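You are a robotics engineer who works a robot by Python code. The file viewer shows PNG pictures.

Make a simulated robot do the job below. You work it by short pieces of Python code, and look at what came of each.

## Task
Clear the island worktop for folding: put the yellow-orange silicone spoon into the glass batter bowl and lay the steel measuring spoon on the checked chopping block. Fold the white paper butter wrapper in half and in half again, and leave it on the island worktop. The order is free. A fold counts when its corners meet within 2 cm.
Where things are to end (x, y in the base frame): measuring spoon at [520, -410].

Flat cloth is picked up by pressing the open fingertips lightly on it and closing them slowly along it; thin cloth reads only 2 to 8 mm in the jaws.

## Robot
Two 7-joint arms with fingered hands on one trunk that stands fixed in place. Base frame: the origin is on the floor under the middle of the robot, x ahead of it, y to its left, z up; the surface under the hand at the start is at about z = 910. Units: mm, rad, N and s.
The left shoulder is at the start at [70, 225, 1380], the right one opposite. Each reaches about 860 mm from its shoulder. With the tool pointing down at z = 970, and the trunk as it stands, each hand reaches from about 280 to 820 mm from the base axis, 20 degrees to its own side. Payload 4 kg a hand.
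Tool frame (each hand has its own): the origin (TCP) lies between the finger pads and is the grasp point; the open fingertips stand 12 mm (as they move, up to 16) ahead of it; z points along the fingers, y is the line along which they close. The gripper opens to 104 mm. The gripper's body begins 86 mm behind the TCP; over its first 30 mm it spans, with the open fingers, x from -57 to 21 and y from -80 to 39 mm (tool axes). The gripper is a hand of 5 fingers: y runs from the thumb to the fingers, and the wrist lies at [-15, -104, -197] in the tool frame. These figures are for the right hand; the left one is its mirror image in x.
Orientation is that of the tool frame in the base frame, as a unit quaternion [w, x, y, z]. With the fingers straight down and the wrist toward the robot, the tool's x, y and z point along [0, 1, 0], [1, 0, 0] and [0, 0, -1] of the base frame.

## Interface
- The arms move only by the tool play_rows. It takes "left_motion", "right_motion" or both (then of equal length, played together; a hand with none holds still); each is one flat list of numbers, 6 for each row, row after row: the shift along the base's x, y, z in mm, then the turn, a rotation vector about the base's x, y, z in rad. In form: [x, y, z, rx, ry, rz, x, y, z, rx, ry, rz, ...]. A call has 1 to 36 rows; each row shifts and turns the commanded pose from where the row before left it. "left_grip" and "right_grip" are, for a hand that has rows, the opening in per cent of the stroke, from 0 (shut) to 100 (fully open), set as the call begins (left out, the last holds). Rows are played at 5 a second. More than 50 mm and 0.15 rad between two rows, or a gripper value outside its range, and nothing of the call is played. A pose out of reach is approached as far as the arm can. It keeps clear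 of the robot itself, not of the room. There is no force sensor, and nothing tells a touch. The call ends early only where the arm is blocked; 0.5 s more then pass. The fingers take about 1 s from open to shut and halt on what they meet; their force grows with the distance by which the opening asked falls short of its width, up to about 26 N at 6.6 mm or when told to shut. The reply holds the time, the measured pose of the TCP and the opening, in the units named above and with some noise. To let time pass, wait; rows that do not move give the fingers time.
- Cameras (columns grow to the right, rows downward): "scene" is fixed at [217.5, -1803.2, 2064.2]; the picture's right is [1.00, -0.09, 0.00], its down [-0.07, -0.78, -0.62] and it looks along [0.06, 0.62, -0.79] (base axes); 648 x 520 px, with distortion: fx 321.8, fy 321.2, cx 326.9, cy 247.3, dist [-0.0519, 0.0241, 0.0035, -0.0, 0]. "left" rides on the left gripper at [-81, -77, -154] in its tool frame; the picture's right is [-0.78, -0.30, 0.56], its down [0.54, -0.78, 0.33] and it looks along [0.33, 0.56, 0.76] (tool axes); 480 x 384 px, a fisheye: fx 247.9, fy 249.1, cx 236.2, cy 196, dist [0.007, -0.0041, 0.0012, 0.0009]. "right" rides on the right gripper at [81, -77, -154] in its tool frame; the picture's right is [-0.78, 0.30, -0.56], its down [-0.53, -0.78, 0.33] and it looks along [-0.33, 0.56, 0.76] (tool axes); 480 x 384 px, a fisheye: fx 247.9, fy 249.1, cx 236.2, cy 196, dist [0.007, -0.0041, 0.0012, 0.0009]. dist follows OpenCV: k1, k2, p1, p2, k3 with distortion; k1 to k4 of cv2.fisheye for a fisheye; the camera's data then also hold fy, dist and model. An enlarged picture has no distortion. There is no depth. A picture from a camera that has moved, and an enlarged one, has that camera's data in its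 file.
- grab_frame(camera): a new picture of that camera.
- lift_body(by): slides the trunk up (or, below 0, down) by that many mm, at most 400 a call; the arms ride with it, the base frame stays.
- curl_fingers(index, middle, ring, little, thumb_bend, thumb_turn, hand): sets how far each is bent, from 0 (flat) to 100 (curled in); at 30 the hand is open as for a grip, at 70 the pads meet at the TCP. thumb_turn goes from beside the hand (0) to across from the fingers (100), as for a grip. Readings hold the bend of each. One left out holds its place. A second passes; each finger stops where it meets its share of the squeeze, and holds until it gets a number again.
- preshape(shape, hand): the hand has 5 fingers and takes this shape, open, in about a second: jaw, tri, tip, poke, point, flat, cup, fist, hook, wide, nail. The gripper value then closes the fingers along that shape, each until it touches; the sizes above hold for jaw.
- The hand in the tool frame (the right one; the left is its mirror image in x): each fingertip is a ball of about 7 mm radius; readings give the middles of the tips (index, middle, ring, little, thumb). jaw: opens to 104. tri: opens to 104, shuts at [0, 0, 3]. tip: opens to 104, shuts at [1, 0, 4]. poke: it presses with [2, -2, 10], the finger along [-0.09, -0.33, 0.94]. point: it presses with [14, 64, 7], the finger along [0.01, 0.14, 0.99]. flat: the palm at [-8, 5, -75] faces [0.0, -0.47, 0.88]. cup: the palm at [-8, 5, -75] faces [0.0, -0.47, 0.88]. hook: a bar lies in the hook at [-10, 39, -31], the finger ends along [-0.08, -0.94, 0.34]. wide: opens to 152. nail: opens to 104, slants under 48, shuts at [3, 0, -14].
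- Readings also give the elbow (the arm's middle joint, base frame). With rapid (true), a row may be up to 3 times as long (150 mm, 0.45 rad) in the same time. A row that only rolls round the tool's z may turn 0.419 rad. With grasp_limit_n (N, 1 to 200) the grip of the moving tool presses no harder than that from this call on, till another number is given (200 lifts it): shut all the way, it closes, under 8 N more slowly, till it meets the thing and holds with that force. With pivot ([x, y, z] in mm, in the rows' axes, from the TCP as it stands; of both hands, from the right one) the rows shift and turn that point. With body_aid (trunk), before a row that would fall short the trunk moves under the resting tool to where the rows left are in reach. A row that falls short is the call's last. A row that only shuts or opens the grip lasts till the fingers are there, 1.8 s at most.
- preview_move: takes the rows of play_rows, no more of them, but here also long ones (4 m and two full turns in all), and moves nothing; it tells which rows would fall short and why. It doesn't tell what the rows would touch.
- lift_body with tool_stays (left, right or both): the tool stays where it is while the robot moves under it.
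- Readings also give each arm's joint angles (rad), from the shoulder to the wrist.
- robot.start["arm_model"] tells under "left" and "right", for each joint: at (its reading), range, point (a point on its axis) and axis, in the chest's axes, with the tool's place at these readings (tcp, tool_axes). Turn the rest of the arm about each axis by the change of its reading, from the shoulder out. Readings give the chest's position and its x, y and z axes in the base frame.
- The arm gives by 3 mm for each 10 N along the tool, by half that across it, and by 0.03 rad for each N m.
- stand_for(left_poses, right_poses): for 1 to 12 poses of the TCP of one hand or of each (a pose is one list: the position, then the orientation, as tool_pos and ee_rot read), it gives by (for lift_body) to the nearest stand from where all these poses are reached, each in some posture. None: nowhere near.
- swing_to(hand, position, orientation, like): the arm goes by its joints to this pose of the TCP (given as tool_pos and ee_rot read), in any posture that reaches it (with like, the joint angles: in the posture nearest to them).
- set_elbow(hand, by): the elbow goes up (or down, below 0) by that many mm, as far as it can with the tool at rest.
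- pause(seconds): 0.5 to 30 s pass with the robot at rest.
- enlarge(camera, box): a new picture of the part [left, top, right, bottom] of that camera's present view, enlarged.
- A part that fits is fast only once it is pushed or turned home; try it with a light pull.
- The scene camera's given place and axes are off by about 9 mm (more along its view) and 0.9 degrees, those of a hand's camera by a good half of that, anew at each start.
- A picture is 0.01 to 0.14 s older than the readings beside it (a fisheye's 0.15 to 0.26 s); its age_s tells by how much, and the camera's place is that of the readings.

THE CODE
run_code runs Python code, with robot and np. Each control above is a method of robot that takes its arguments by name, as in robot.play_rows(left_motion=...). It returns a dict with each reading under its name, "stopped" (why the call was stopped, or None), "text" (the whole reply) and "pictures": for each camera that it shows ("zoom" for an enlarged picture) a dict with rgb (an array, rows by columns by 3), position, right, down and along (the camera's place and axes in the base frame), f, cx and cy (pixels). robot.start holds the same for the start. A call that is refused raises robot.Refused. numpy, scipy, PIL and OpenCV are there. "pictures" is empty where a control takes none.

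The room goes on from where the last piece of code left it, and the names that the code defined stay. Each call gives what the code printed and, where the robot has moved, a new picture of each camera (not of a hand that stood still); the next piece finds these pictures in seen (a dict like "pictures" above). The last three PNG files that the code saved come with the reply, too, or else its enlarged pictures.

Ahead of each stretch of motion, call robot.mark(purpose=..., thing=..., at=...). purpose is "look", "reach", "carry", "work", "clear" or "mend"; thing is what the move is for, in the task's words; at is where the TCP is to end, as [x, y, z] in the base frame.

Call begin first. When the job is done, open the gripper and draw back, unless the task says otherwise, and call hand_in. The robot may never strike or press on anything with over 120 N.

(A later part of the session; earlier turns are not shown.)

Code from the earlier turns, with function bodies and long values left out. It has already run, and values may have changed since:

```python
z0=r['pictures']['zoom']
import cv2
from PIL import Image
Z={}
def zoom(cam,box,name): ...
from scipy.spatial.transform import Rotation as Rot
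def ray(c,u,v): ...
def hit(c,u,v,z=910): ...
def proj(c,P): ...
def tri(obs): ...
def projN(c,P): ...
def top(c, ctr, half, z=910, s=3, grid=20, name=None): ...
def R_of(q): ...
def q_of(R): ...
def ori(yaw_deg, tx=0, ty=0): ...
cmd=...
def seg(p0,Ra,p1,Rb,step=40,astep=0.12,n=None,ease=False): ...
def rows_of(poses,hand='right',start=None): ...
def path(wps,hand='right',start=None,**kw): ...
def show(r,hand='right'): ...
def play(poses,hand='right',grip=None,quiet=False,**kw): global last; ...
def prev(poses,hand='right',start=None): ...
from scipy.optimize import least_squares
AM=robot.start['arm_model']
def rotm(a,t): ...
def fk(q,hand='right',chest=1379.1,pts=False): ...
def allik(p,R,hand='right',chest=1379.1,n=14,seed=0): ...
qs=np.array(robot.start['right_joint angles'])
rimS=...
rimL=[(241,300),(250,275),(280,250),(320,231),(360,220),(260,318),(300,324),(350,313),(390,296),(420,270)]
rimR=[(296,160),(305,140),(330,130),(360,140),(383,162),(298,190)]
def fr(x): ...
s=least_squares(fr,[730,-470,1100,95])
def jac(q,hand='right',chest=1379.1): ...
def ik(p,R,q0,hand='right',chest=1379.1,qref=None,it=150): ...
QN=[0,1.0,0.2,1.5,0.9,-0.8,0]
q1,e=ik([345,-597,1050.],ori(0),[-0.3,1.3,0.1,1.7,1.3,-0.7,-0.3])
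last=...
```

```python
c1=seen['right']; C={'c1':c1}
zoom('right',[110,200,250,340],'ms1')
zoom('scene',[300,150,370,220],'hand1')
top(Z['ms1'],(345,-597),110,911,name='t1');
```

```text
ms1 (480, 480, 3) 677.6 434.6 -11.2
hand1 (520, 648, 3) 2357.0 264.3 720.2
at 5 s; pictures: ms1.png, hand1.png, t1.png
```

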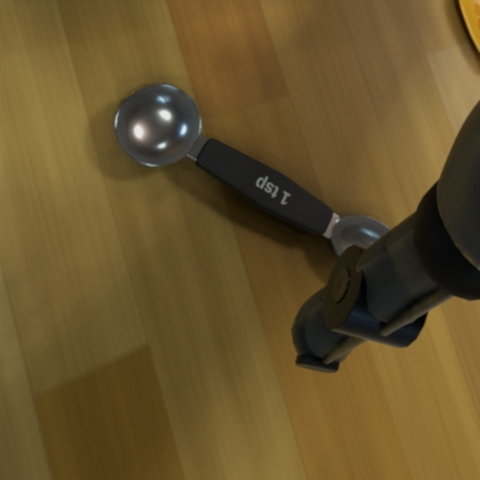

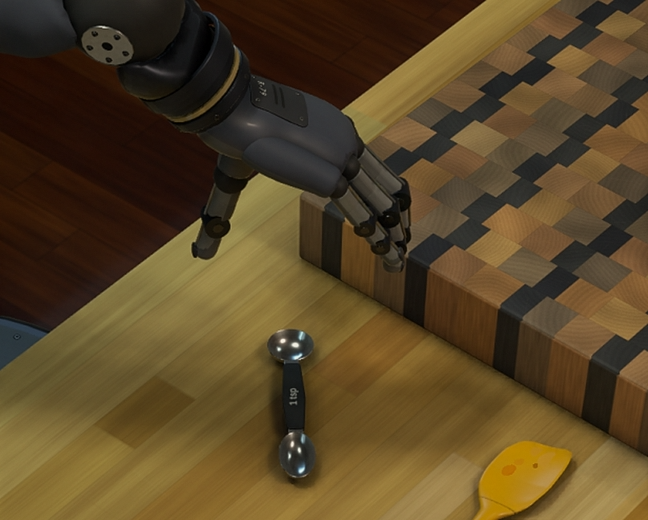

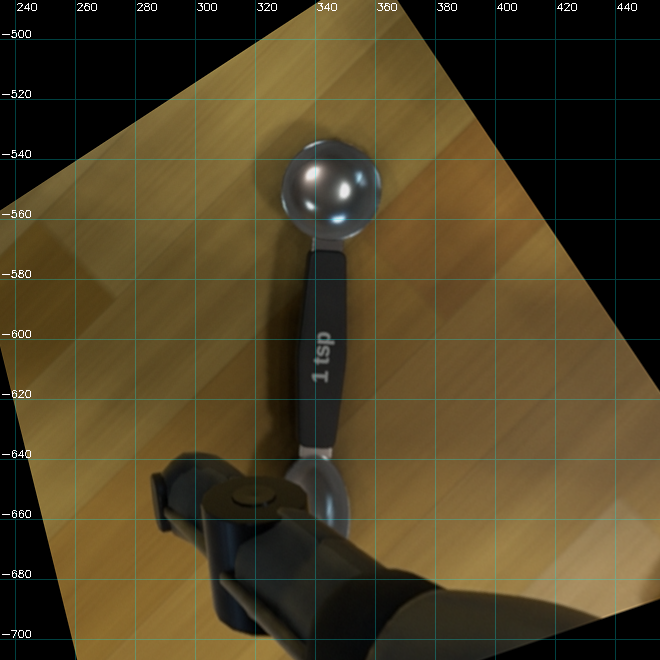

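```python
zoom('right',[60,0,300,200],'blk1')
zoom('right',[40,240,200,384],'wt1')
zoom('right',[190,0,340,120],'bowl1')
zoom('scene',[325,135,440,227],'sblk')
a=top(Z['blk1'],(560,-450),220,958,s=1.5,grid=0);b=top(Z['sblk'],(560,-450),220,958,s=1.5,grid=0);c=top(Z['r_block'],(560,-450),220,958,s=1.5,grid=0)
Image.fromarray(np.hstack([a,b,c])).save('t1.png')
```

```text
blk1 (480, 480, 3) 316.5 373.4 443.6
wt1 (480, 480, 3) 390.9 537.8 -51.9
bowl1 (480, 480, 3) 587.4 140.8 651.2
sblk (520, 648, 3) 1776.9 12.5 631.8
at 5 s; pictures: bowl1.png, sblk.png, t1.png
```

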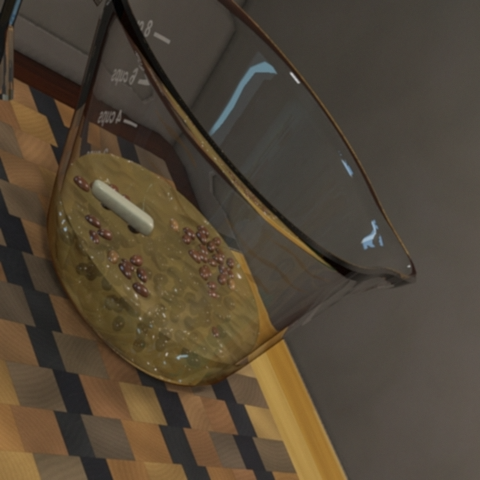

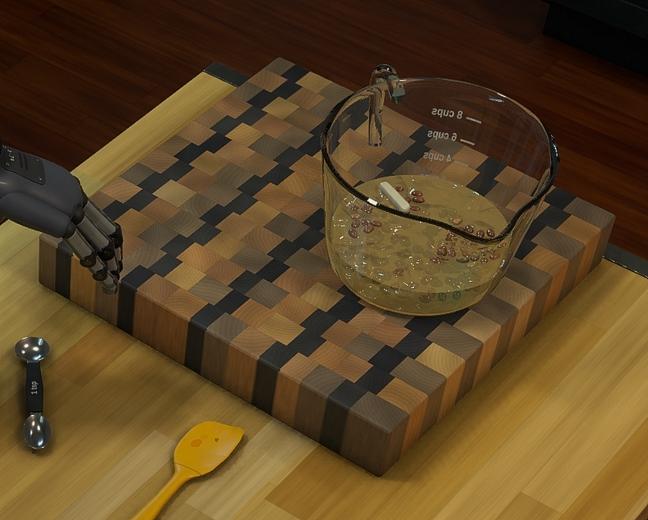

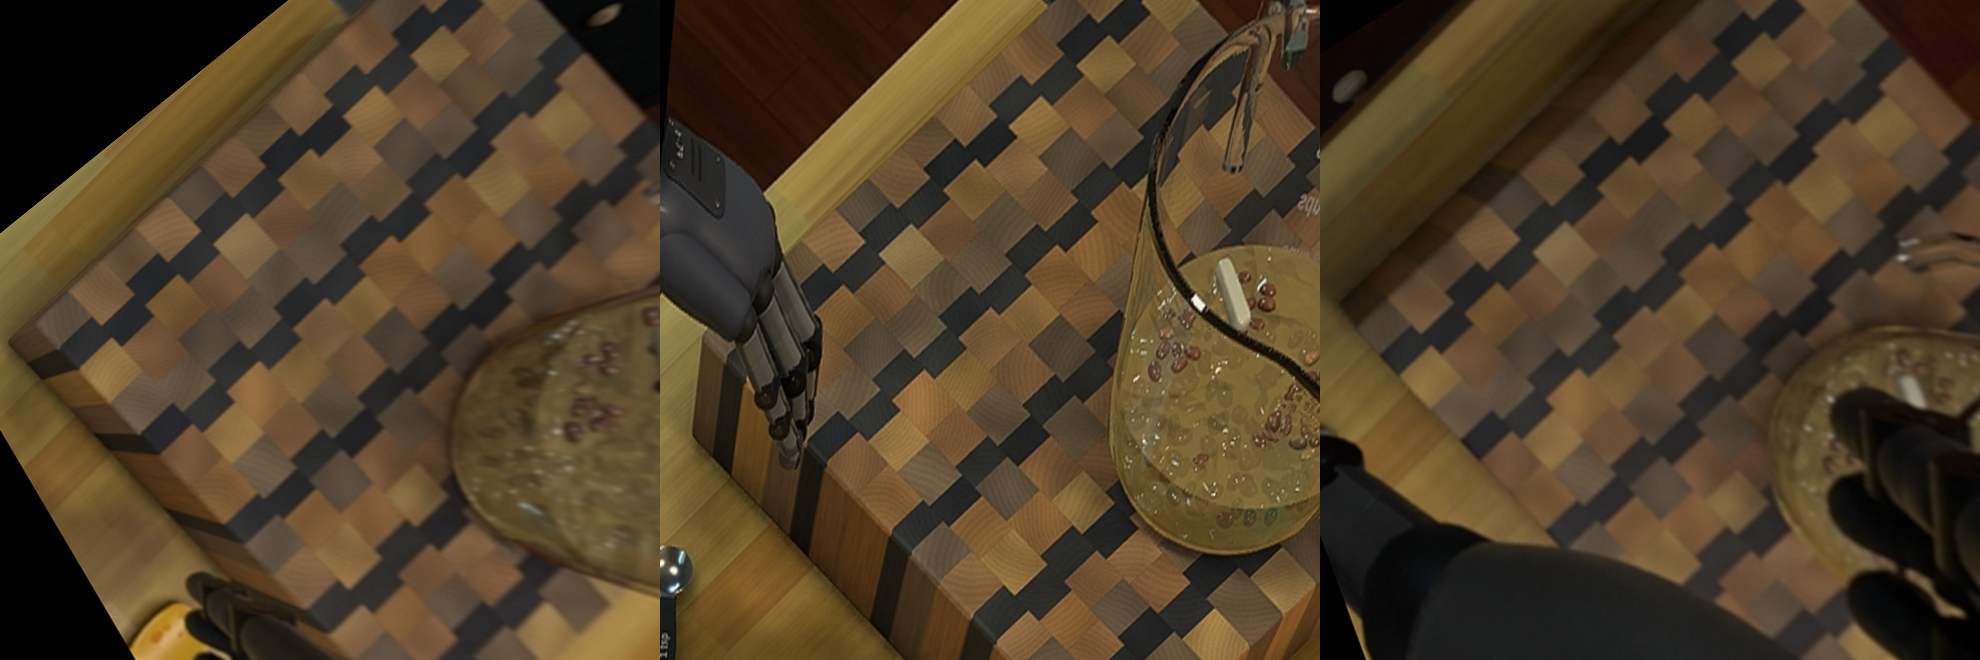

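```python
CAM={'paper':'scene','spoons':'scene','bowl':'scene','hand1':'scene','sblk':'scene','z0':'scene','l_block':'left'}
Z['z0']=z0
def camof(n): return CAM.get(n,'right')
def match(na,nb,ctr,half,z,s=1.5,w=24,sr=40,stepp=30,thr=0.85):
    A=top(Z[na],ctr,half,z,s,0);B=top(Z[nb],ctr,half,z,s,0)
    ga=cv2.GaussianBlur(cv2.cvtColor(A,cv2.COLOR_RGB2GRAY).astype('f4'),(0,0),1.2);gb=cv2.GaussianBlur(cv2.cvtColor(B,cv2.COLOR_RGB2GRAY).astype('f4'),(0,0),1.2)
    out=[];n=ga.shape[0]
    for y in range(w+sr,n-w-sr,stepp):
        for x in range(w+sr,n-w-sr,stepp):
            T=ga[y-w:y+w+1,x-w:x+w+1]
            if T.min()<3 or T.std()<2: continue
            gx,gy=np.gradient(T);ev=np.linalg.eigvalsh([[np.sum(gx*gx),np.sum(gx*gy)],[np.sum(gx*gy),np.sum(gy*gy)]])
            if ev[0]/ev[1]<0.15: continue
            M=cv2.matchTemplate(gb[y-w-sr:y+w+sr+1,x-w-sr:x+w+sr+1],T,cv2.TM_CCOEFF_NORMED)
            j,i=np.unravel_index(M.argmax(),M.shape)
            if M[j,i]<thr or min(i,j)<1 or max(i,j)>2*sr-1: continue
            dx=i-sr+0.5*(M[j,i-1]-M[j,i+1])/(M[j,i-1]-2*M[j,i]+M[j,i+1]);dy=j-sr+0.5*(M[j-1,i]-M[j+1,i])/(M[j-1,i]-2*M[j,i]+M[j+1,i])
            W=lambda x,y:np.array([ctr[0]-half+(x+.5)/s,ctr[1]+half-(y+.5)/s,z])
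            out.append((na,proj(Z[na],W(x,y)),nb,proj(Z[nb],W(x+dx,y+dy)),(dx/s,-dy/s)))
    if out:
        d=np.array([o[4] for o in out]);md=np.median(d,0);out=[o for o in out if np.linalg.norm(o[4]-md)<7]
        print(na,nb,len(out),md)
    return out
MB=[]
for a,b in (('blk1','sblk'),('r_block','sblk'),('blk1','r_block'),('l_block','sblk')):
    MB+=match(a,b,(580,-440),260,958,thr=0.9)
MT=[]
MT+=match('r_paper','paper',(140,-760),130,910,thr=0.85)
MT+=match('wt1','hand1',(250,-600),100,910,thr=0.8,stepp=15)
MT+=match('r_spoon','hand1',(250,-600),100,910,thr=0.8,stepp=15)
MT+=match('r_spoon','wt1',(250,-600),100,910,thr=0.8,stepp=15)
def corr(c,x):
    M=np.array([c['right'],c['down'],c['along']]).T
    M2=M@Rot.from_rotvec(x[3:]).as_matrix(); d=dict(c)
    d['position']=c['position']+M@x[:3]; d['right'],d['down'],d['along']=M2.T
    return d
IDX={'scene':0,'right':6,'left':12}
def res(x):
    cc={n:corr(Z[n],x[IDX[camof(n)]:IDX[camof(n)]+6]) for n in set([m[0] for m in MB+MT]+[m[2] for m in MB+MT])}
    o=[]
    for M,z in ((MB,x[18]),(MT,x[19])):
        for a,pa,b,pb,_ in M: o+=list((hit(cc[a],*pa,z)-hit(cc[b],*pb,z))[:2]/1.5)
    o+=list(x[0:3]/7)+list(x[3:6]/0.01)+list(x[6:9]/3.5)+list(x[9:12]/0.006)+list(x[12:15]/3.5)+list(x[15:18]/0.006)+[(x[19]-910)/4]
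    return np.array(o)
s=least_squares(res,np.r_[np.zeros(18),958,910],loss='soft_l1',x_scale=np.r_[[5,5,5,.01,.01,.01]*3,5,5])
X=s.x
print(X[:18].reshape(3,6)*[1,1,1,57.3,57.3,57.3],X[18:],np.sqrt(np.mean(s.fun[:-19]**2))*1.5)
cov=np.linalg.inv(s.jac.T@s.jac);print(np.sqrt(np.diag(cov))[[6,7,8,18,19]])
def cz(n): return corr(Z[n],X[IDX[camof(n)]:IDX[camof(n)]+6])
print('text',tri([(cz('ms1'),273,191),(cz('hand1'),293,396)]))
print('handle end1',tri([(cz('ms1'),203,151),(cz('hand1'),291,364)]),'end2',tri([(cz('ms1'),328,223),(cz('hand1'),295,430)]))
print('bowl',tri([(cz('ms1'),158,125),(cz('hand1'),290,345)]))
for t in last['right_fingertips']: print(proj(cz('hand1'),np.array(last['right_tool_pos'])+R_of(last['right_ee_rot']).apply(t)),proj(cz('ms1'),np.array(last['right_tool_pos'])+R_of(last['right_ee_rot']).apply(t)))
```

```text
blk1 sblk 173 [ 3.68 -5.98]
r_block sblk 142 [ 3.55 -1.25]
blk1 r_block 209 [ 0.26 -4.78]
l_block sblk 153 [1.79 8.15]
r_paper paper 11 [  5.07 -20.42]
wt1 hand1 91 [  5.9  -21.27]
r_spoon hand1 20 [  5.19 -20.6 ]
r_spoon wt1 20 [-1.08 -1.89]
[[-45.88  -3.46  16.71   0.22   1.17   0.84]
 [  2.53   3.89  -0.44  -0.02   0.19   1.11]
 [ -7.96  -5.64   0.29   0.56   0.35   1.51]] [965.38 904.12] 0.6841925439271963
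[3.87 4.77 2.85 3.31 3.33]
text (array([ 339.05, -607.37,  917.43]), array([0.1, 0.1]))
handle end1 (array([ 341.83, -573.53,  915.71]), array([0.2, 0.2])) end2 (array([ 337.2 , -637.37,  914.4 ]), array([0.4, 0.4]))
bowl (array([ 343.68, -552.79,  914.47]), array([0.2, 0.2]))
[391.41 225.78] [460.66 -67.7 ]
[396.05 244.58] [497.17 -39.38]
[401.86 256.91] [543.15 -19.2 ]
[402.13 248.64] [613.61  -9.6 ]
[212.66 245.02] [351.3  326.42]
at 5 s; pictures: none, as the robot has not moved
```

```python
def tips(r,hand='right'): return np.array(r[hand+'_tool_pos'])+R_of(r[hand+'_ee_rot']).apply(r[hand+'_fingertips'])
def overlay(c,P,name,rad=7,sc=1):
    im=cv2.resize(np.ascontiguousarray(c['rgb']),None,fx=sc,fy=sc,interpolation=cv2.INTER_CUBIC)
    for p in P:
        u=(proj(c,p)+.5)*sc-.5; d=(p-c['position'])@c['along']
        cv2.circle(im,(int(round(u[0])),int(round(u[1]))),max(1,int(round(rad*c['f']/d*sc))),(255,0,0),1)
    if name: Image.fromarray(im).save(name+'.png')
    return im
r1=last
zoom('right',[180,140,300,330],'tips1')
zoom('scene',[312,160,362,200],'stips1');CAM['stips1']='scene'
overlay(Z['tips1'],tips(r1),'t1',sc=2);overlay(Z['stips1'],tips(r1),'t2',sc=1.5);
```

```text
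tips1 (480, 480, 3) 568.5 229.6 132.7
stips1 (520, 648, 3) 4123.6 193.7 1128.6
at 5 s; pictures: stips1.png, t1.png, t2.png
```

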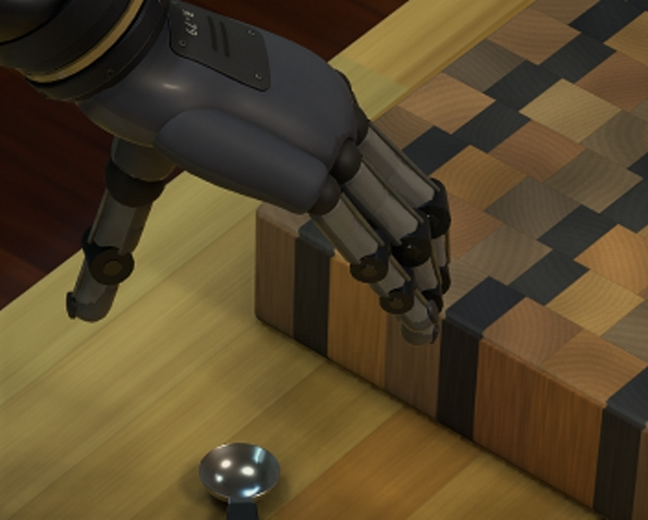

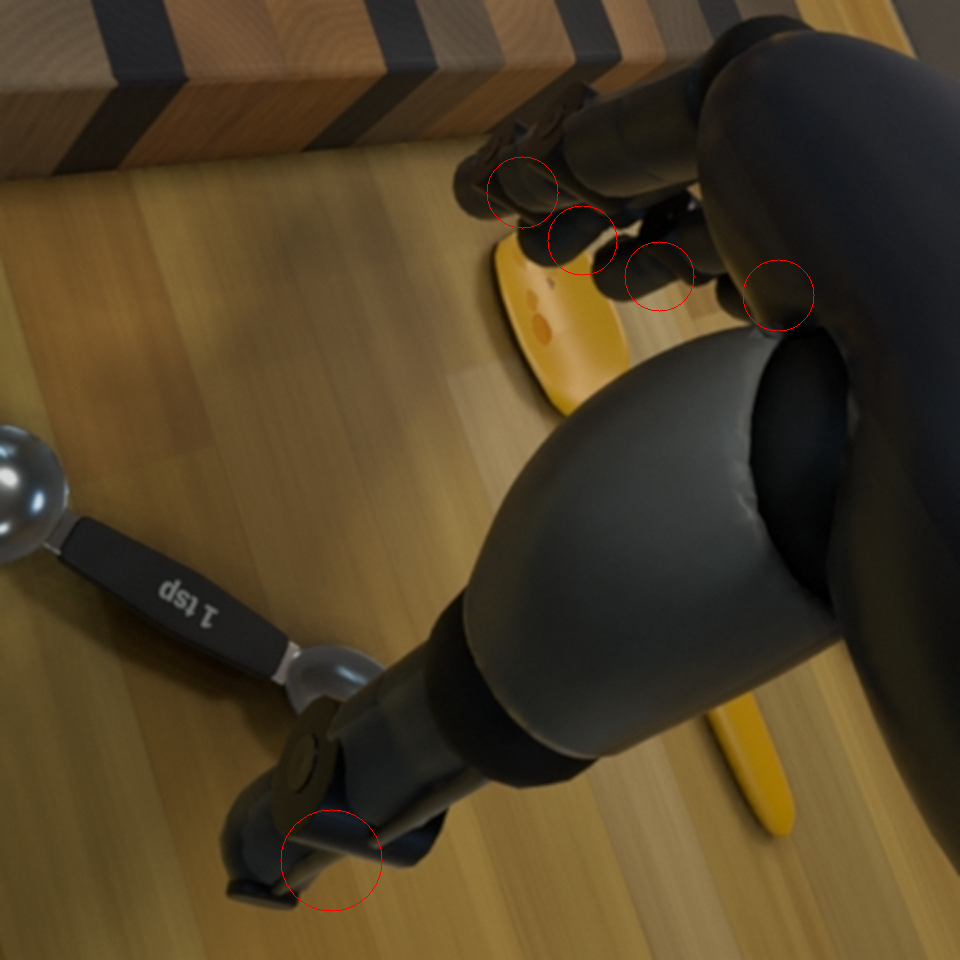

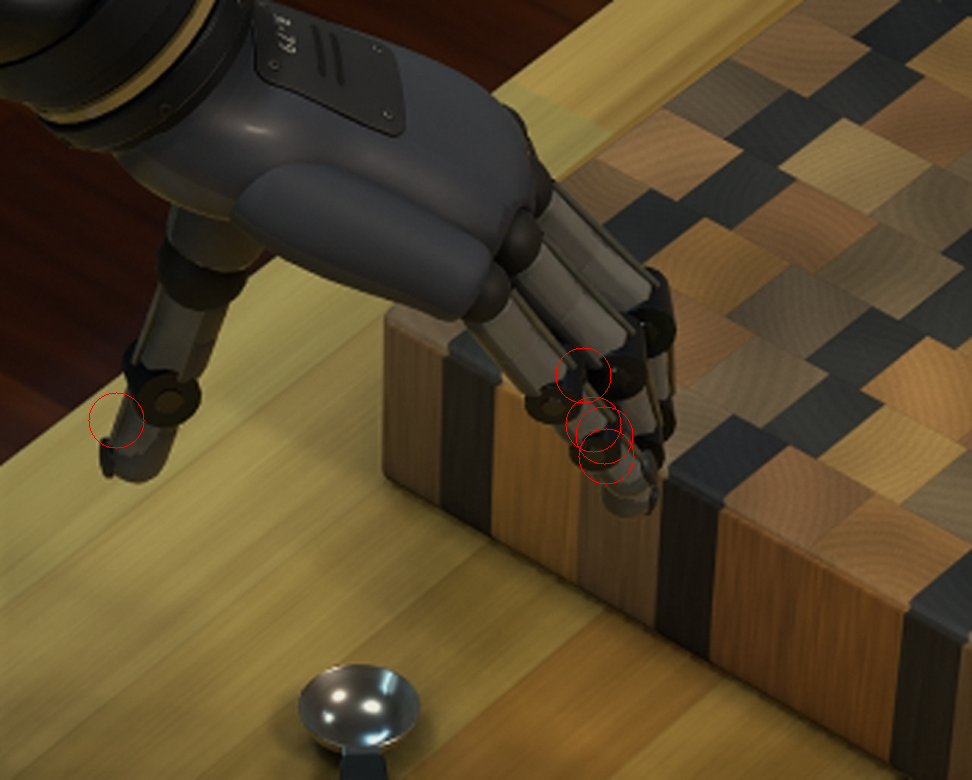

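```python
T1=tips(r1)
KP=[('tips1',T1[4],np.array([272,845])/2),('tips1',T1[0],np.array([488,185])/2),('tips1',T1[1],np.array([552,233])/2),('tips1',T1[2],np.array([626,268])/2),('tips1',T1[3],np.array([750,287])/2),
    ('stips1',T1[4],np.array([137,455])/1.5),('stips1',T1[2],np.array([629,491])/1.5)]
ZT_PRIOR=[910,4]
def res(x):
    cc={n:corr(Z[n],x[IDX[camof(n)]:IDX[camof(n)]+6]) for n in set([m[0] for m in MB+MT]+[m[2] for m in MB+MT]+[k[0] for k in KP])}
    o=[]
    for M,z,w in ((MB,x[18],6),(MT,x[19],4)):
        for a,pa,b,pb,_ in M:
            e=(hit(cc[a],*pa,z)-hit(cc[b],*pb,z))[:2]; e=e/np.sqrt(1+e@e/4)**.5
            o+=list(e/w)
    for n,P,uv in KP:
        c=cc[n]; o+=list((proj(c,P)-uv)/c['f']*((P-c['position'])@c['along'])/1.0)
    o+=list(x[0:3]/7)+list(x[3:6]/0.01)+list(x[6:9]/3.5)+list(x[9:12]/0.006)+list(x[12:15]/3.5)+list(x[15:18]/0.006)+[(x[19]-ZT_PRIOR[0])/ZT_PRIOR[1]]
    return np.array(o)
def fit():
    global X
    s=least_squares(res,np.r_[np.zeros(18),958,910],x_scale=np.r_[[5,5,5,.01,.01,.01]*3,5,5]);X=s.x
    print(X[:18].reshape(3,6)*[1,1,1,57.3,57.3,57.3],X[18:],'rms',np.sqrt(np.mean(s.fun[:2*len(MB)]**2))*6,np.sqrt(np.mean(s.fun[2*len(MB):2*len(MB)+2*len(MT)]**2))*4,s.fun[-19-2*len(KP):-19])
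fit()
print('text',tri([(cz('ms1'),273,191),(cz('hand1'),293,396)]))
print('handle end1',tri([(cz('ms1'),203,151),(cz('hand1'),291,364)]),'end2',tri([(cz('ms1'),328,223),(cz('hand1'),295,430)]))
print('bowl',tri([(cz('ms1'),158,125),(cz('hand1'),290,345)]),'far bowl',hit(cz('hand1'),296,455,920),hit(cz('hand1'),296,478,920),hit(cz('hand1'),290,329,920))
print('sil end',tri([(cz('tips1'),390,417),(cz('spoons'),283,488)]),'spot',tri([(cz('tips1'),271,164),(cz('spoons'),462,262)]))
```

```text
[[-4.71 -7.51  2.75  0.04 -0.12  0.42]
 [ 7.48  0.98 -1.24  0.   -0.28  0.35]
 [-2.71  2.15 -0.66  0.23  0.01  0.38]] [966.61 907.54] rms 0.7908823613359037 0.766445424779078 [ 2.01  0.43 -0.    0.38 -0.54  0.32  0.04  0.24 -1.37  0.11  0.37 -0.37
  0.22 -1.21]
text (array([ 341.58, -609.03,  920.01]), array([0.4, 0.4]))
handle end1 (array([ 343.78, -575.01,  918.27]), array([0.4, 0.4])) end2 (array([ 340.19, -639.2 ,  916.98]), array([0., 0.]))
bowl (array([ 345.28, -554.17,  917.02]), array([0.3, 0.3])) far bowl [ 338.   -666.19  920.  ] [ 335.71 -687.78  920.  ] [ 346.99 -540.71  920.  ]
sil end (array([ 363.82, -834.35,  910.41]), array([0.9, 0.9])) spot (array([ 480.33, -687.46,  912.72]), array([0.3, 0.3]))
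at 5 s; pictures: none, as the robot has not moved
```

```python
robot.mark(purpose='reach',thing='steel measuring spoon',at=[342,-605,922])
r=robot.preshape(shape='tri',hand='right'); print(r['right_fingertips'],r['right_bend'])
r=play(path([((342,-604,945),ori(-3.2))],n=6,ease=True),grip=33)
print(r['right_fingertips'])
zoom('right',[150,170,290,310],'ms2')
zoom('scene',[305,175,355,215],'sms2');CAM['sms2']='scene'
overlay(cz('ms2'),tips(r),'t1',sc=1.5);overlay(cz('sms2'),tips(r),'t2',sc=1.2);
```

```text
[[7.9, 57.7, 2.8], [-9.5, 58.9, 3.7], [-24.7, -6.9, -51.7], [-36.9, -9.0, -56.6], [-0.9, -59.7, 2.2]] [31.0, 30.0, 93.0, 93.0, 30.0, 97.0]
t 8.0 stopped None pos [ 343.  -604.9  945.2] err [ 1.  -0.9  0.2] rot err(deg) [ 0.16 -0.17  0.12] w 32.8
 bend [58.0, 57.0, 95.0, 96.0, 57.0, 100.0] joints [-0.586, 0.82, 0.606, 1.548, 1.26, -0.855, -0.492] elbow [-37.6, -474.8, 1190.0] chest [0.2, -0.7, 1379.5]
 tips [[366.7, -597.5, 941.2], [364.7, -615.6, 941.3], [334.3, -628.6, 1000.5], [331.6, -640.3, 1006.6], [318.9, -603.6, 942.2]]
[[8.7, 23.3, 4.1], [-9.5, 22.2, 3.9], [-24.0, -7.3, -55.4], [-35.8, -9.3, -61.5], [0.0, -24.1, 2.9]]
ms2 (480, 480, 3) 764.0 298.5 85.1
sms2 (520, 648, 3) 4132.4 283.6 935.3
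at 8 s; pictures: scene, right, sms2.png, t1.png, t2.png
```

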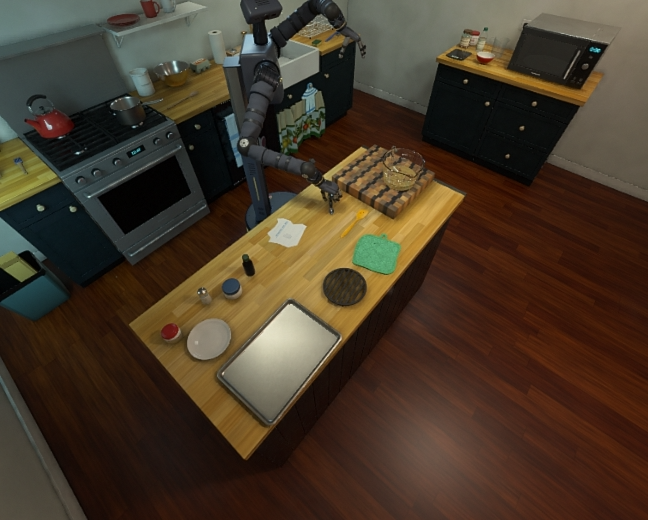

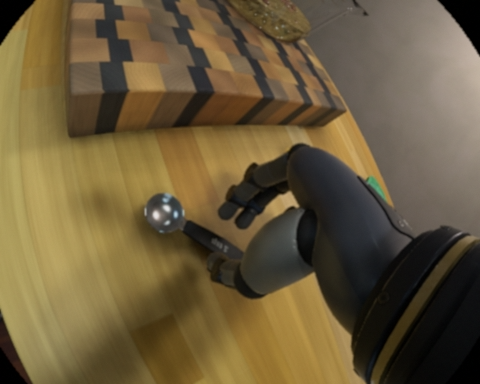

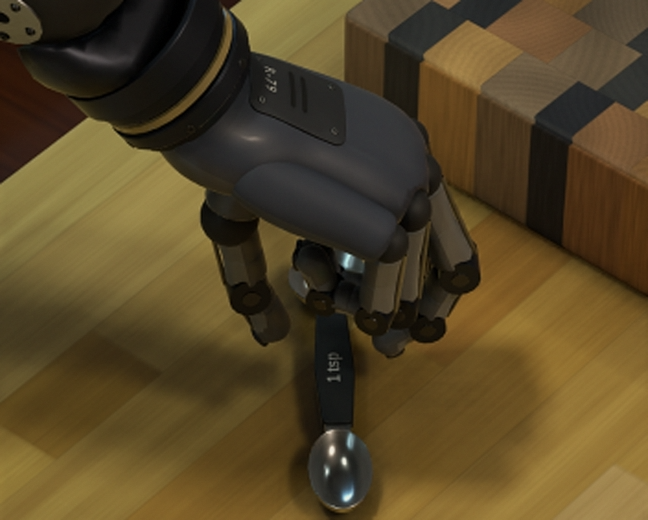

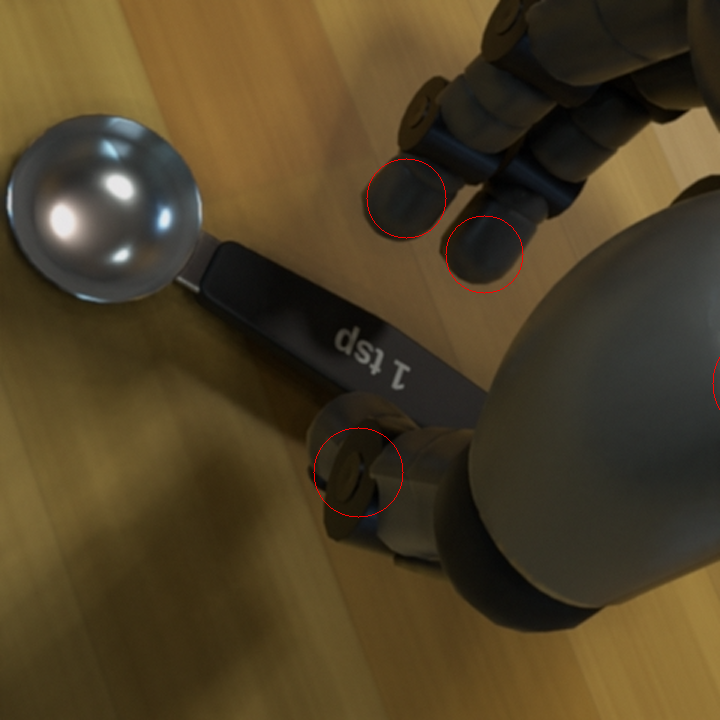

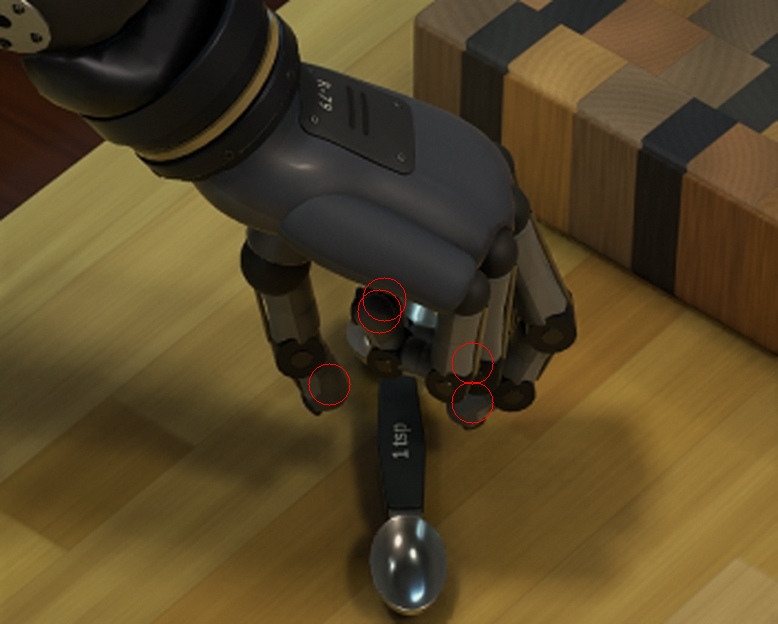

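```python
r2=last
zoom('right',[60,230,260,384],'wt2');zoom('right',[60,0,280,150],'blk2')
MB+=match('blk2','sblk',(500,-450),170,966,thr=0.9)
MT+=match('wt2','hand1',(260,-590),90,908,thr=0.8,stepp=12)
MT+=match('wt2','wt1',(260,-590),90,908,thr=0.8,stepp=12)
T2=tips(r2)
KP+=[('ms2',T2[0],np.array([403,200])/1.5),('ms2',T2[1],np.array([481,246])/1.5)]
ZT_PRIOR=[910,10]
fit()
print('text',tri([(cz('ms1'),273,191),(cz('hand1'),293,396),(cz('ms2'),372/1.5,360/1.5)]))
print('handle end1',tri([(cz('ms1'),203,151),(cz('hand1'),291,364),(cz('ms2'),211/1.5,264/1.5)]))
print('bowl',tri([(cz('ms1'),158,125),(cz('hand1'),290,345),(cz('ms2'),104/1.5,207/1.5)]))
```

```text
wt2 (480, 480, 3) 379.6 434.4 -17.1
blk2 (480, 480, 3) 341.1 402.2 494.8
blk2 sblk 88 [  3.95 -13.95]
wt2 hand1 38 [  1.88 -12.98]
wt2 wt1 39 [-4.92 -0.59]
[[-6.75 -8.26  2.77  0.02 -0.04  0.45]
 [ 6.96  1.21 -1.03 -0.01 -0.09  0.53]
 [-2.15  1.31 -0.9   0.3   0.05  0.37]] [967.74 907.69] rms 1.2730105536341876 1.3716896219575838 [ 2.22  0.4  -0.25  0.08 -0.78 -0.   -0.18 -0.13 -1.55 -0.32 -0.01 -0.22
 -0.13 -1.08  0.31 -0.62  0.43  1.12]
text (array([ 342.7 , -609.46,  921.25]), array([1.7, 0.6, 2.1]))
handle end1 (array([ 345.24, -575.39,  919.71]), array([1.9, 0.9, 2.7]))
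bowl (array([ 346.6 , -554.71,  918.5 ]), array([1.7, 0.8, 2.3]))
at 8 s; pictures: wt2.png, blk2.png
```

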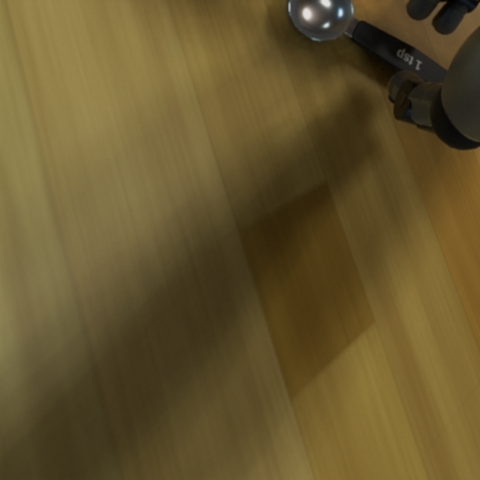

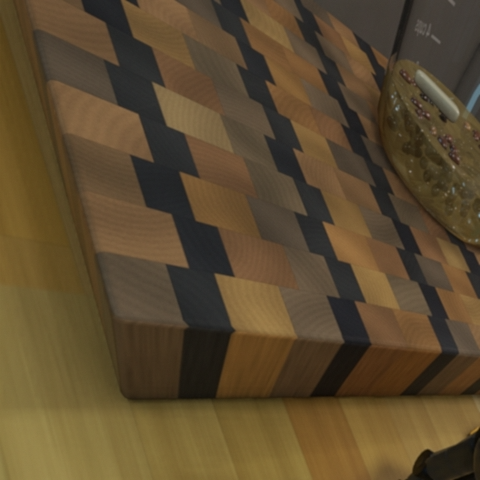

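```python
r=play(path([((342,-605,920),ori(-3.2))],n=3,ease=True))
r=play(path([((342,-605,920),ori(-3.2))],n=1),grip=0,grasp_limit_n=8)
print(r['right_fingertips'])
zoom('right',[150,170,290,310],'ms3')
zoom('scene',[305,175,355,215],'sms3');CAM['sms3']='scene'
```

```text
t 9.0 stopped None pos [ 342.4 -604.6  922.5] err [0.4 0.4 2.5] rot err(deg) [ 0.08 -0.08  0.12] w 33.5
 bend [56.0, 57.0, 95.0, 96.0, 57.0, 100.0] joints [-0.546, 0.801, 0.557, 1.487, 1.265, -0.819, -0.545] elbow [-30.7, -468.8, 1181.6] chest [-0.0, 0.3, 1381.8]
 tips [[366.8, -597.3, 918.6], [366.9, -615.0, 918.2], [333.7, -628.2, 977.9], [332.0, -640.4, 982.4], [317.3, -603.0, 918.9]]
t 9.7 stopped None pos [ 341.3 -605.2  922.5] err [-0.7 -0.2  2.5] rot err(deg) [ 0.08 -0.08  0.12] w 19.7
 bend [63.0, 63.0, 95.0, 96.0, 62.0, 100.0] joints [-0.55, 0.803, 0.557, 1.489, 1.264, -0.822, -0.541] elbow [-31.3, -468.5, 1181.9] chest [-0.5, 0.3, 1381.7]
 tips [[358.3, -596.5, 918.5], [358.3, -614.7, 917.5], [332.6, -628.8, 977.9], [330.9, -641.0, 982.4], [319.7, -604.0, 917.9]]
[[9.6, 16.5, 4.0], [-8.6, 17.5, 5.0], [-24.0, -7.3, -55.4], [-36.2, -8.4, -60.0], [0.0, -21.6, 4.6]]
ms3 (480, 480, 3) 764.0 298.5 85.1
sms3 (520, 648, 3) 4132.4 283.6 935.3
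at 10 s; pictures: scene, right, ms3.png, sms3.png
```

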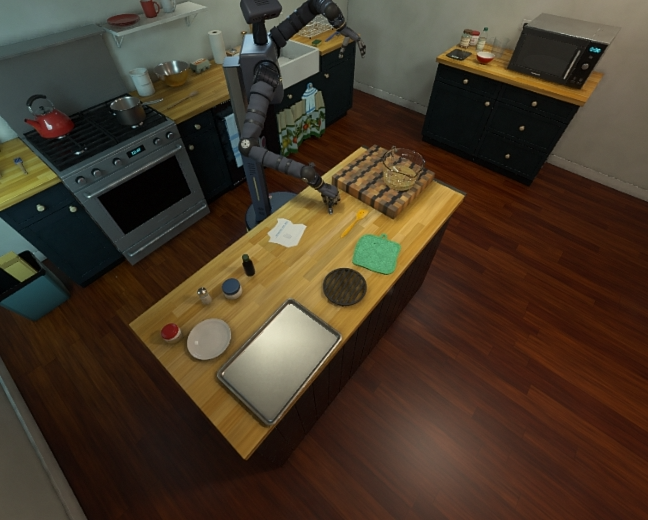

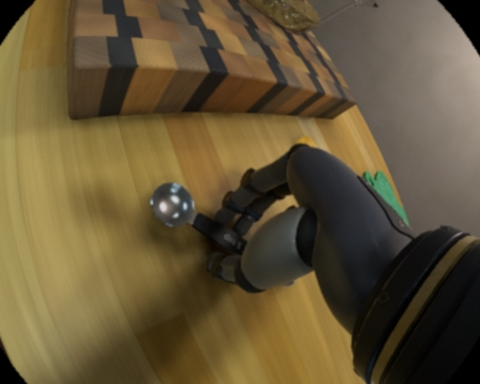

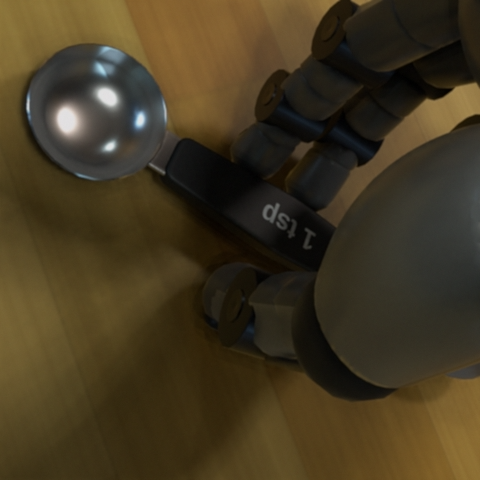

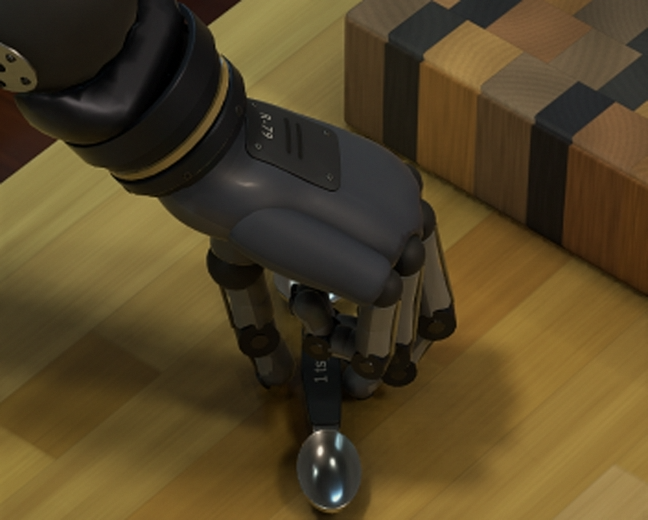

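```python
r=play(path([((342,-605,923),ori(-3.2))],n=1)+[((342,-605,923),ori(-3.2))]*2,grip=0,grasp_limit_n=10)
print(r['right_fingertips'])
zoom('right',[150,170,290,310],'ms3');
```

```text
t 11.1 stopped None pos [ 342.5 -605.8  923. ] err [ 0.5 -0.8  0. ] rot err(deg) [ 0.15 -0.33  0.12] w 6.8
 bend [68.0, 67.0, 99.0, 100.0, 65.0, 100.0] joints [-0.55, 0.801, 0.559, 1.492, 1.264, -0.82, -0.539] elbow [-32.8, -468.8, 1183.3] chest [0.8, -0.1, 1380.0]
 tips [[351.7, -597.3, 918.9], [353.2, -614.0, 918.4], [333.6, -630.0, 984.2], [333.6, -641.4, 989.1], [326.2, -604.9, 919.7]]
[[9.0, 8.7, 4.2], [-7.6, 11.1, 4.6], [-24.5, -7.2, -61.3], [-35.8, -6.6, -66.2], [0.0, -16.3, 3.2]]
ms3 (480, 480, 3) 764.0 298.5 85.1
at 11 s; pictures: scene, right, ms3.png
```

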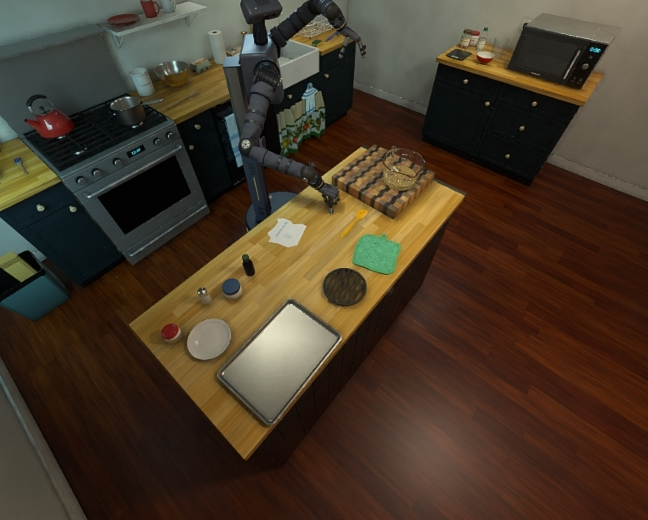

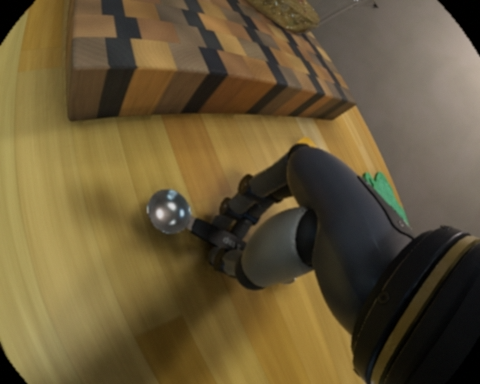

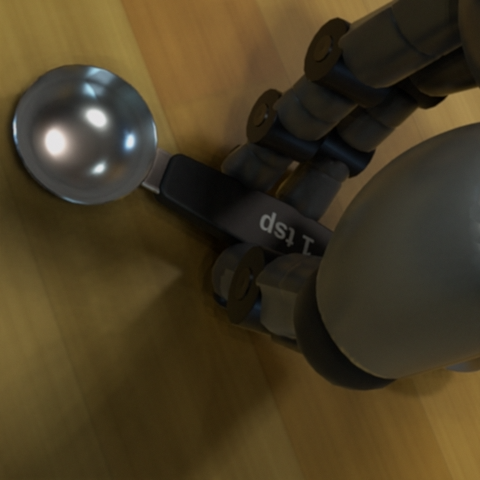

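```python
robot.mark(purpose='carry',thing='steel measuring spoon',at=[523,-404,984])
o=ori(-3.2)
P=[((342,-605,z),o) for z in (931,939,950,970)]+[(p,o) for p in ((346,-600,997),(360,-585,1018),(385,-557,1028),(415,-524,1030),(445,-491,1030),(475,-458,1028),(500,-430,1022),(516,-412,1012),(522,-405,1002))]
r=play(P)
zoom('right',[120,140,300,320],'ms4')
zoom('scene',[335,145,395,193],'sms4');CAM['sms4']='scene'
```

```text
t 14.1 stopped None pos [ 522.8 -405.1 1000.8] err [ 0.8 -0.1 -1.2] rot err(deg) [ 0.16 -0.17  0.04] w 7.0
 bend [68.0, 68.0, 100.0, 100.0, 65.0, 100.0] joints [0.11, 0.862, -0.133, 1.778, 0.681, -1.098, 0.333] elbow [113.6, -473.7, 1165.6] chest [0.7, -0.0, 1380.0]
 tips [[532.0, -396.6, 996.7], [532.4, -413.4, 997.5], [517.1, -430.8, 1066.4], [516.0, -441.7, 1070.7], [507.4, -403.5, 996.9]]
ms4 (480, 480, 3) 568.9 316.3 141.9
sms4 (520, 648, 3) 3407.4 -82.7 1097.7
at 14 s; pictures: scene, right, ms4.png, sms4.png
```

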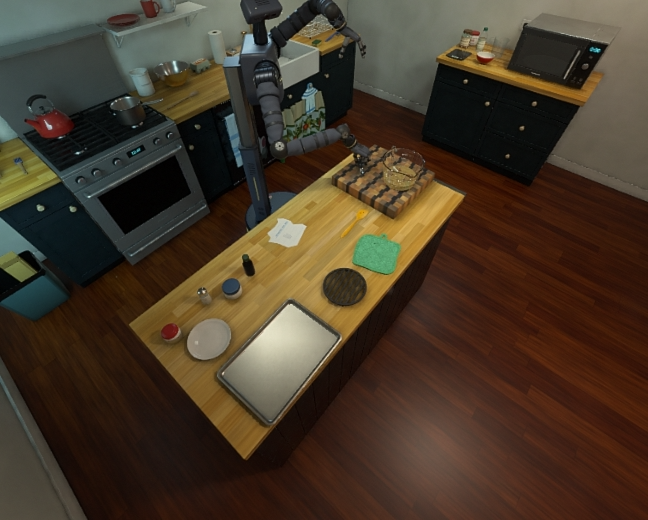

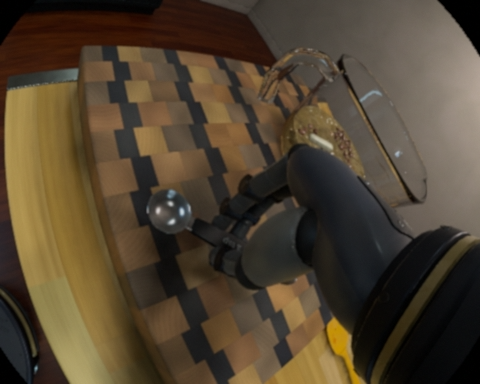

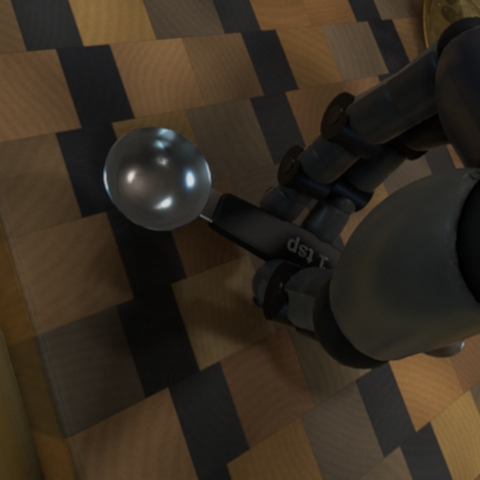

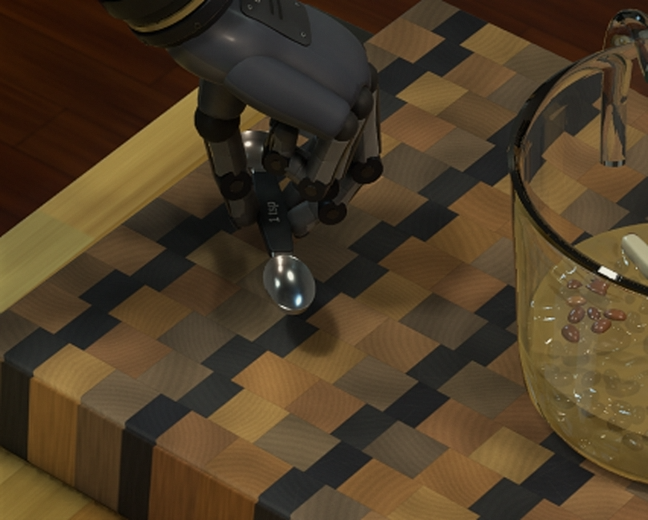

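```python
zoom('right',[250,30,450,230],'bowl4');zoom('right',[70,40,290,230],'blk4')
o=ori(-3.2)
r=play([((522,-405,z),o) for z in (993,987,984,983)])
if abs(r['chest position'][2]-1380)<3:
    robot.mark(purpose='clear',thing='steel measuring spoon',at=[522,-405,1030])
    r=play([((522,-405,983.5),o)]*2,grip=32)
zoom('right',[120,140,300,320],'ms5');
```

```text
bowl4 (480, 480, 3) 334.4 -19.0 401.6
blk4 (480, 480, 3) 399.4 378.1 384.1
t 15.3 stopped None pos [ 522.8 -404.4  981.7] err [ 0.8  0.6 -1.3] rot err(deg) [ 0.16 -0.17  0.04] w 7.0
 bend [68.0, 68.0, 100.0, 100.0, 65.0, 100.0] joints [0.096, 0.84, -0.145, 1.744, 0.658, -1.054, 0.323] elbow [112.8, -467.9, 1164.1] chest [0.7, 0.1, 1380.0]
 tips [[532.0, -395.9, 977.6], [532.4, -412.7, 978.4], [517.1, -430.1, 1047.3], [516.0, -441.0, 1051.6], [507.4, -402.8, 977.8]]
t 17.0 stopped None pos [ 522.8 -404.9  981.9] err [ 0.8  0.1 -1.6] rot err(deg) [ 0.16 -0.17  0.04] w 34.9
 bend [57.0, 57.0, 95.0, 96.0, 56.0, 100.0] joints [0.096, 0.841, -0.145, 1.744, 0.66, -1.054, 0.321] elbow [112.8, -467.9, 1164.1] chest [0.7, 0.1, 1380.0]
 tips [[547.6, -397.3, 978.1], [545.5, -415.4, 978.1], [515.1, -430.0, 1037.7], [512.9, -440.5, 1043.9], [497.7, -403.2, 979.3]]
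ms5 (480, 480, 3) 568.9 316.3 141.9
at 17 s; pictures: scene, right, bowl4.png, blk4.png, ms5.png
```

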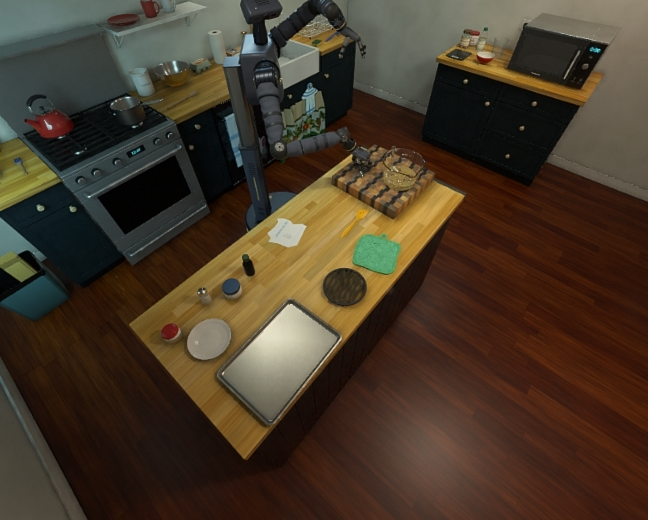

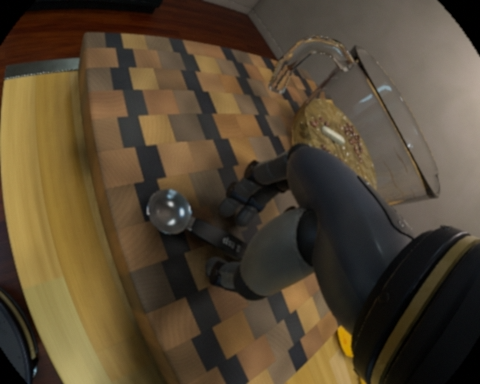

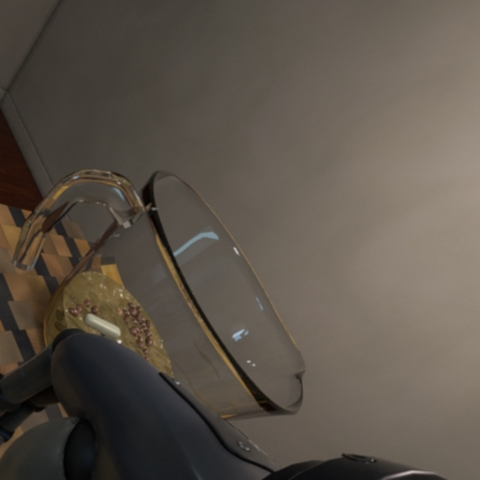

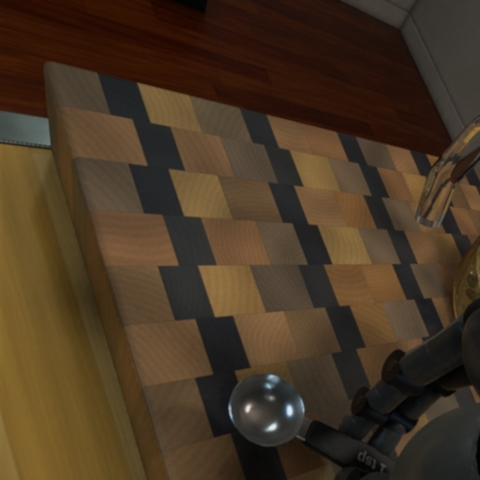

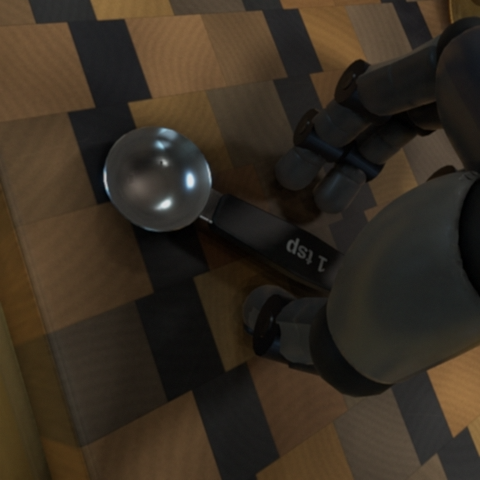

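```python
MB+=match('blk4','sblk',(600,-330),150,968,thr=0.9,stepp=20)
ZT_PRIOR=[909.5,0.7]
fit()
top(cz('spoons'),(440,-760),125,917,name='t1')
print('sil end',tri([(cz('tips1'),390,417),(cz('spoons'),283,488)]),'spot',tri([(cz('tips1'),271,164),(cz('spoons'),462,262)]))
rim4=[(158,173),(146,195),(160,235),(185,290),(220,350),(255,395),(280,410),(180,178),(215,220),(260,290)]
rim1=[(118,5),(165,85),(220,160),(280,225),(235,5),(300,80),(350,155)]
def fr(x):
    o=[]
    for c,pts in ((cz('bowl'),rimS),(cz('l_block'),rimL),(cz('r_block'),rimR),(cz('bowl4'),rim4),(cz('bowl1'),rim1)):
        th=np.linspace(0,2*np.pi,720); u,v=projN(c,np.c_[x[0]+x[3]*np.cos(th),x[1]+x[3]*np.sin(th),np.full(720,x[2])])
        for p in pts: o.append(np.hypot(u-p[0],v-p[1]).min()/c['f']*np.linalg.norm(x[:3]-c['position']))
    return o
s=least_squares(fr,[713,-530,1095,100],diff_step=1e-4);print(s.x,s.fun);RIM=s.x
print('spout',tri([(cz('bowl'),410,324),(cz('l_block'),408,208),(cz('bowl1'),415,275)]))
print('stick',tri([(cz('bowl'),270,265),(cz('bowl1'),123,207),(cz('bowl4'),104,325)]))
im=overlay(cz('bowl'),[np.array([RIM[0]+r*np.cos(t),RIM[1]+r*np.sin(t),z]) for t in np.linspace(0,6.28,50) for r,z in ((RIM[3],RIM[2]),(75,972),(82,1005))],'t2',rad=0.5)
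```

```text
blk4 sblk 83 [  7.01 -17.99]
[[-6.5  -5.61  4.69  0.14 -0.06  0.49]
 [ 7.29  1.32 -1.54  0.03 -0.16  0.46]
 [-3.08  1.68 -1.05  0.3   0.04  0.39]] [967.9  908.79] rms 1.2721952333227926 1.3945962731095927 [ 2.04  0.13 -0.33  0.18 -0.89  0.09 -0.33 -0.04 -1.76 -0.22  0.05  0.27
  0.03 -0.71  0.21 -0.62  0.28  1.12]
sil end (array([ 363.49, -834.18,  911.21]), array([1.1, 1.1])) spot (array([ 480.11, -687.69,  913.72]), array([0.5, 0.5]))
[ 708.3  -530.22 1098.09  102.74] [1.   3.61 1.1  1.85 1.46 1.85 2.55 1.66 0.81 1.21 0.42 2.31 2.07 5.65
 3.93 1.16 8.74 0.52 5.69 0.64 1.67 4.   2.83 3.3  2.35 0.25 0.19 2.14
 2.24 2.44 2.02 2.09 0.6  2.21 0.6  5.8  1.08 0.4  4.22 0.54 1.16 3.23
 0.52 2.49 3.63]
spout (array([ 723.72, -659.93, 1097.3 ]), array([4.2, 4.2, 0.6]))
stick (array([ 693.1 , -487.99, 1013.5 ]), array([1. , 1.9, 1.1]))
at 17 s; pictures: t1.png, t2.png
```

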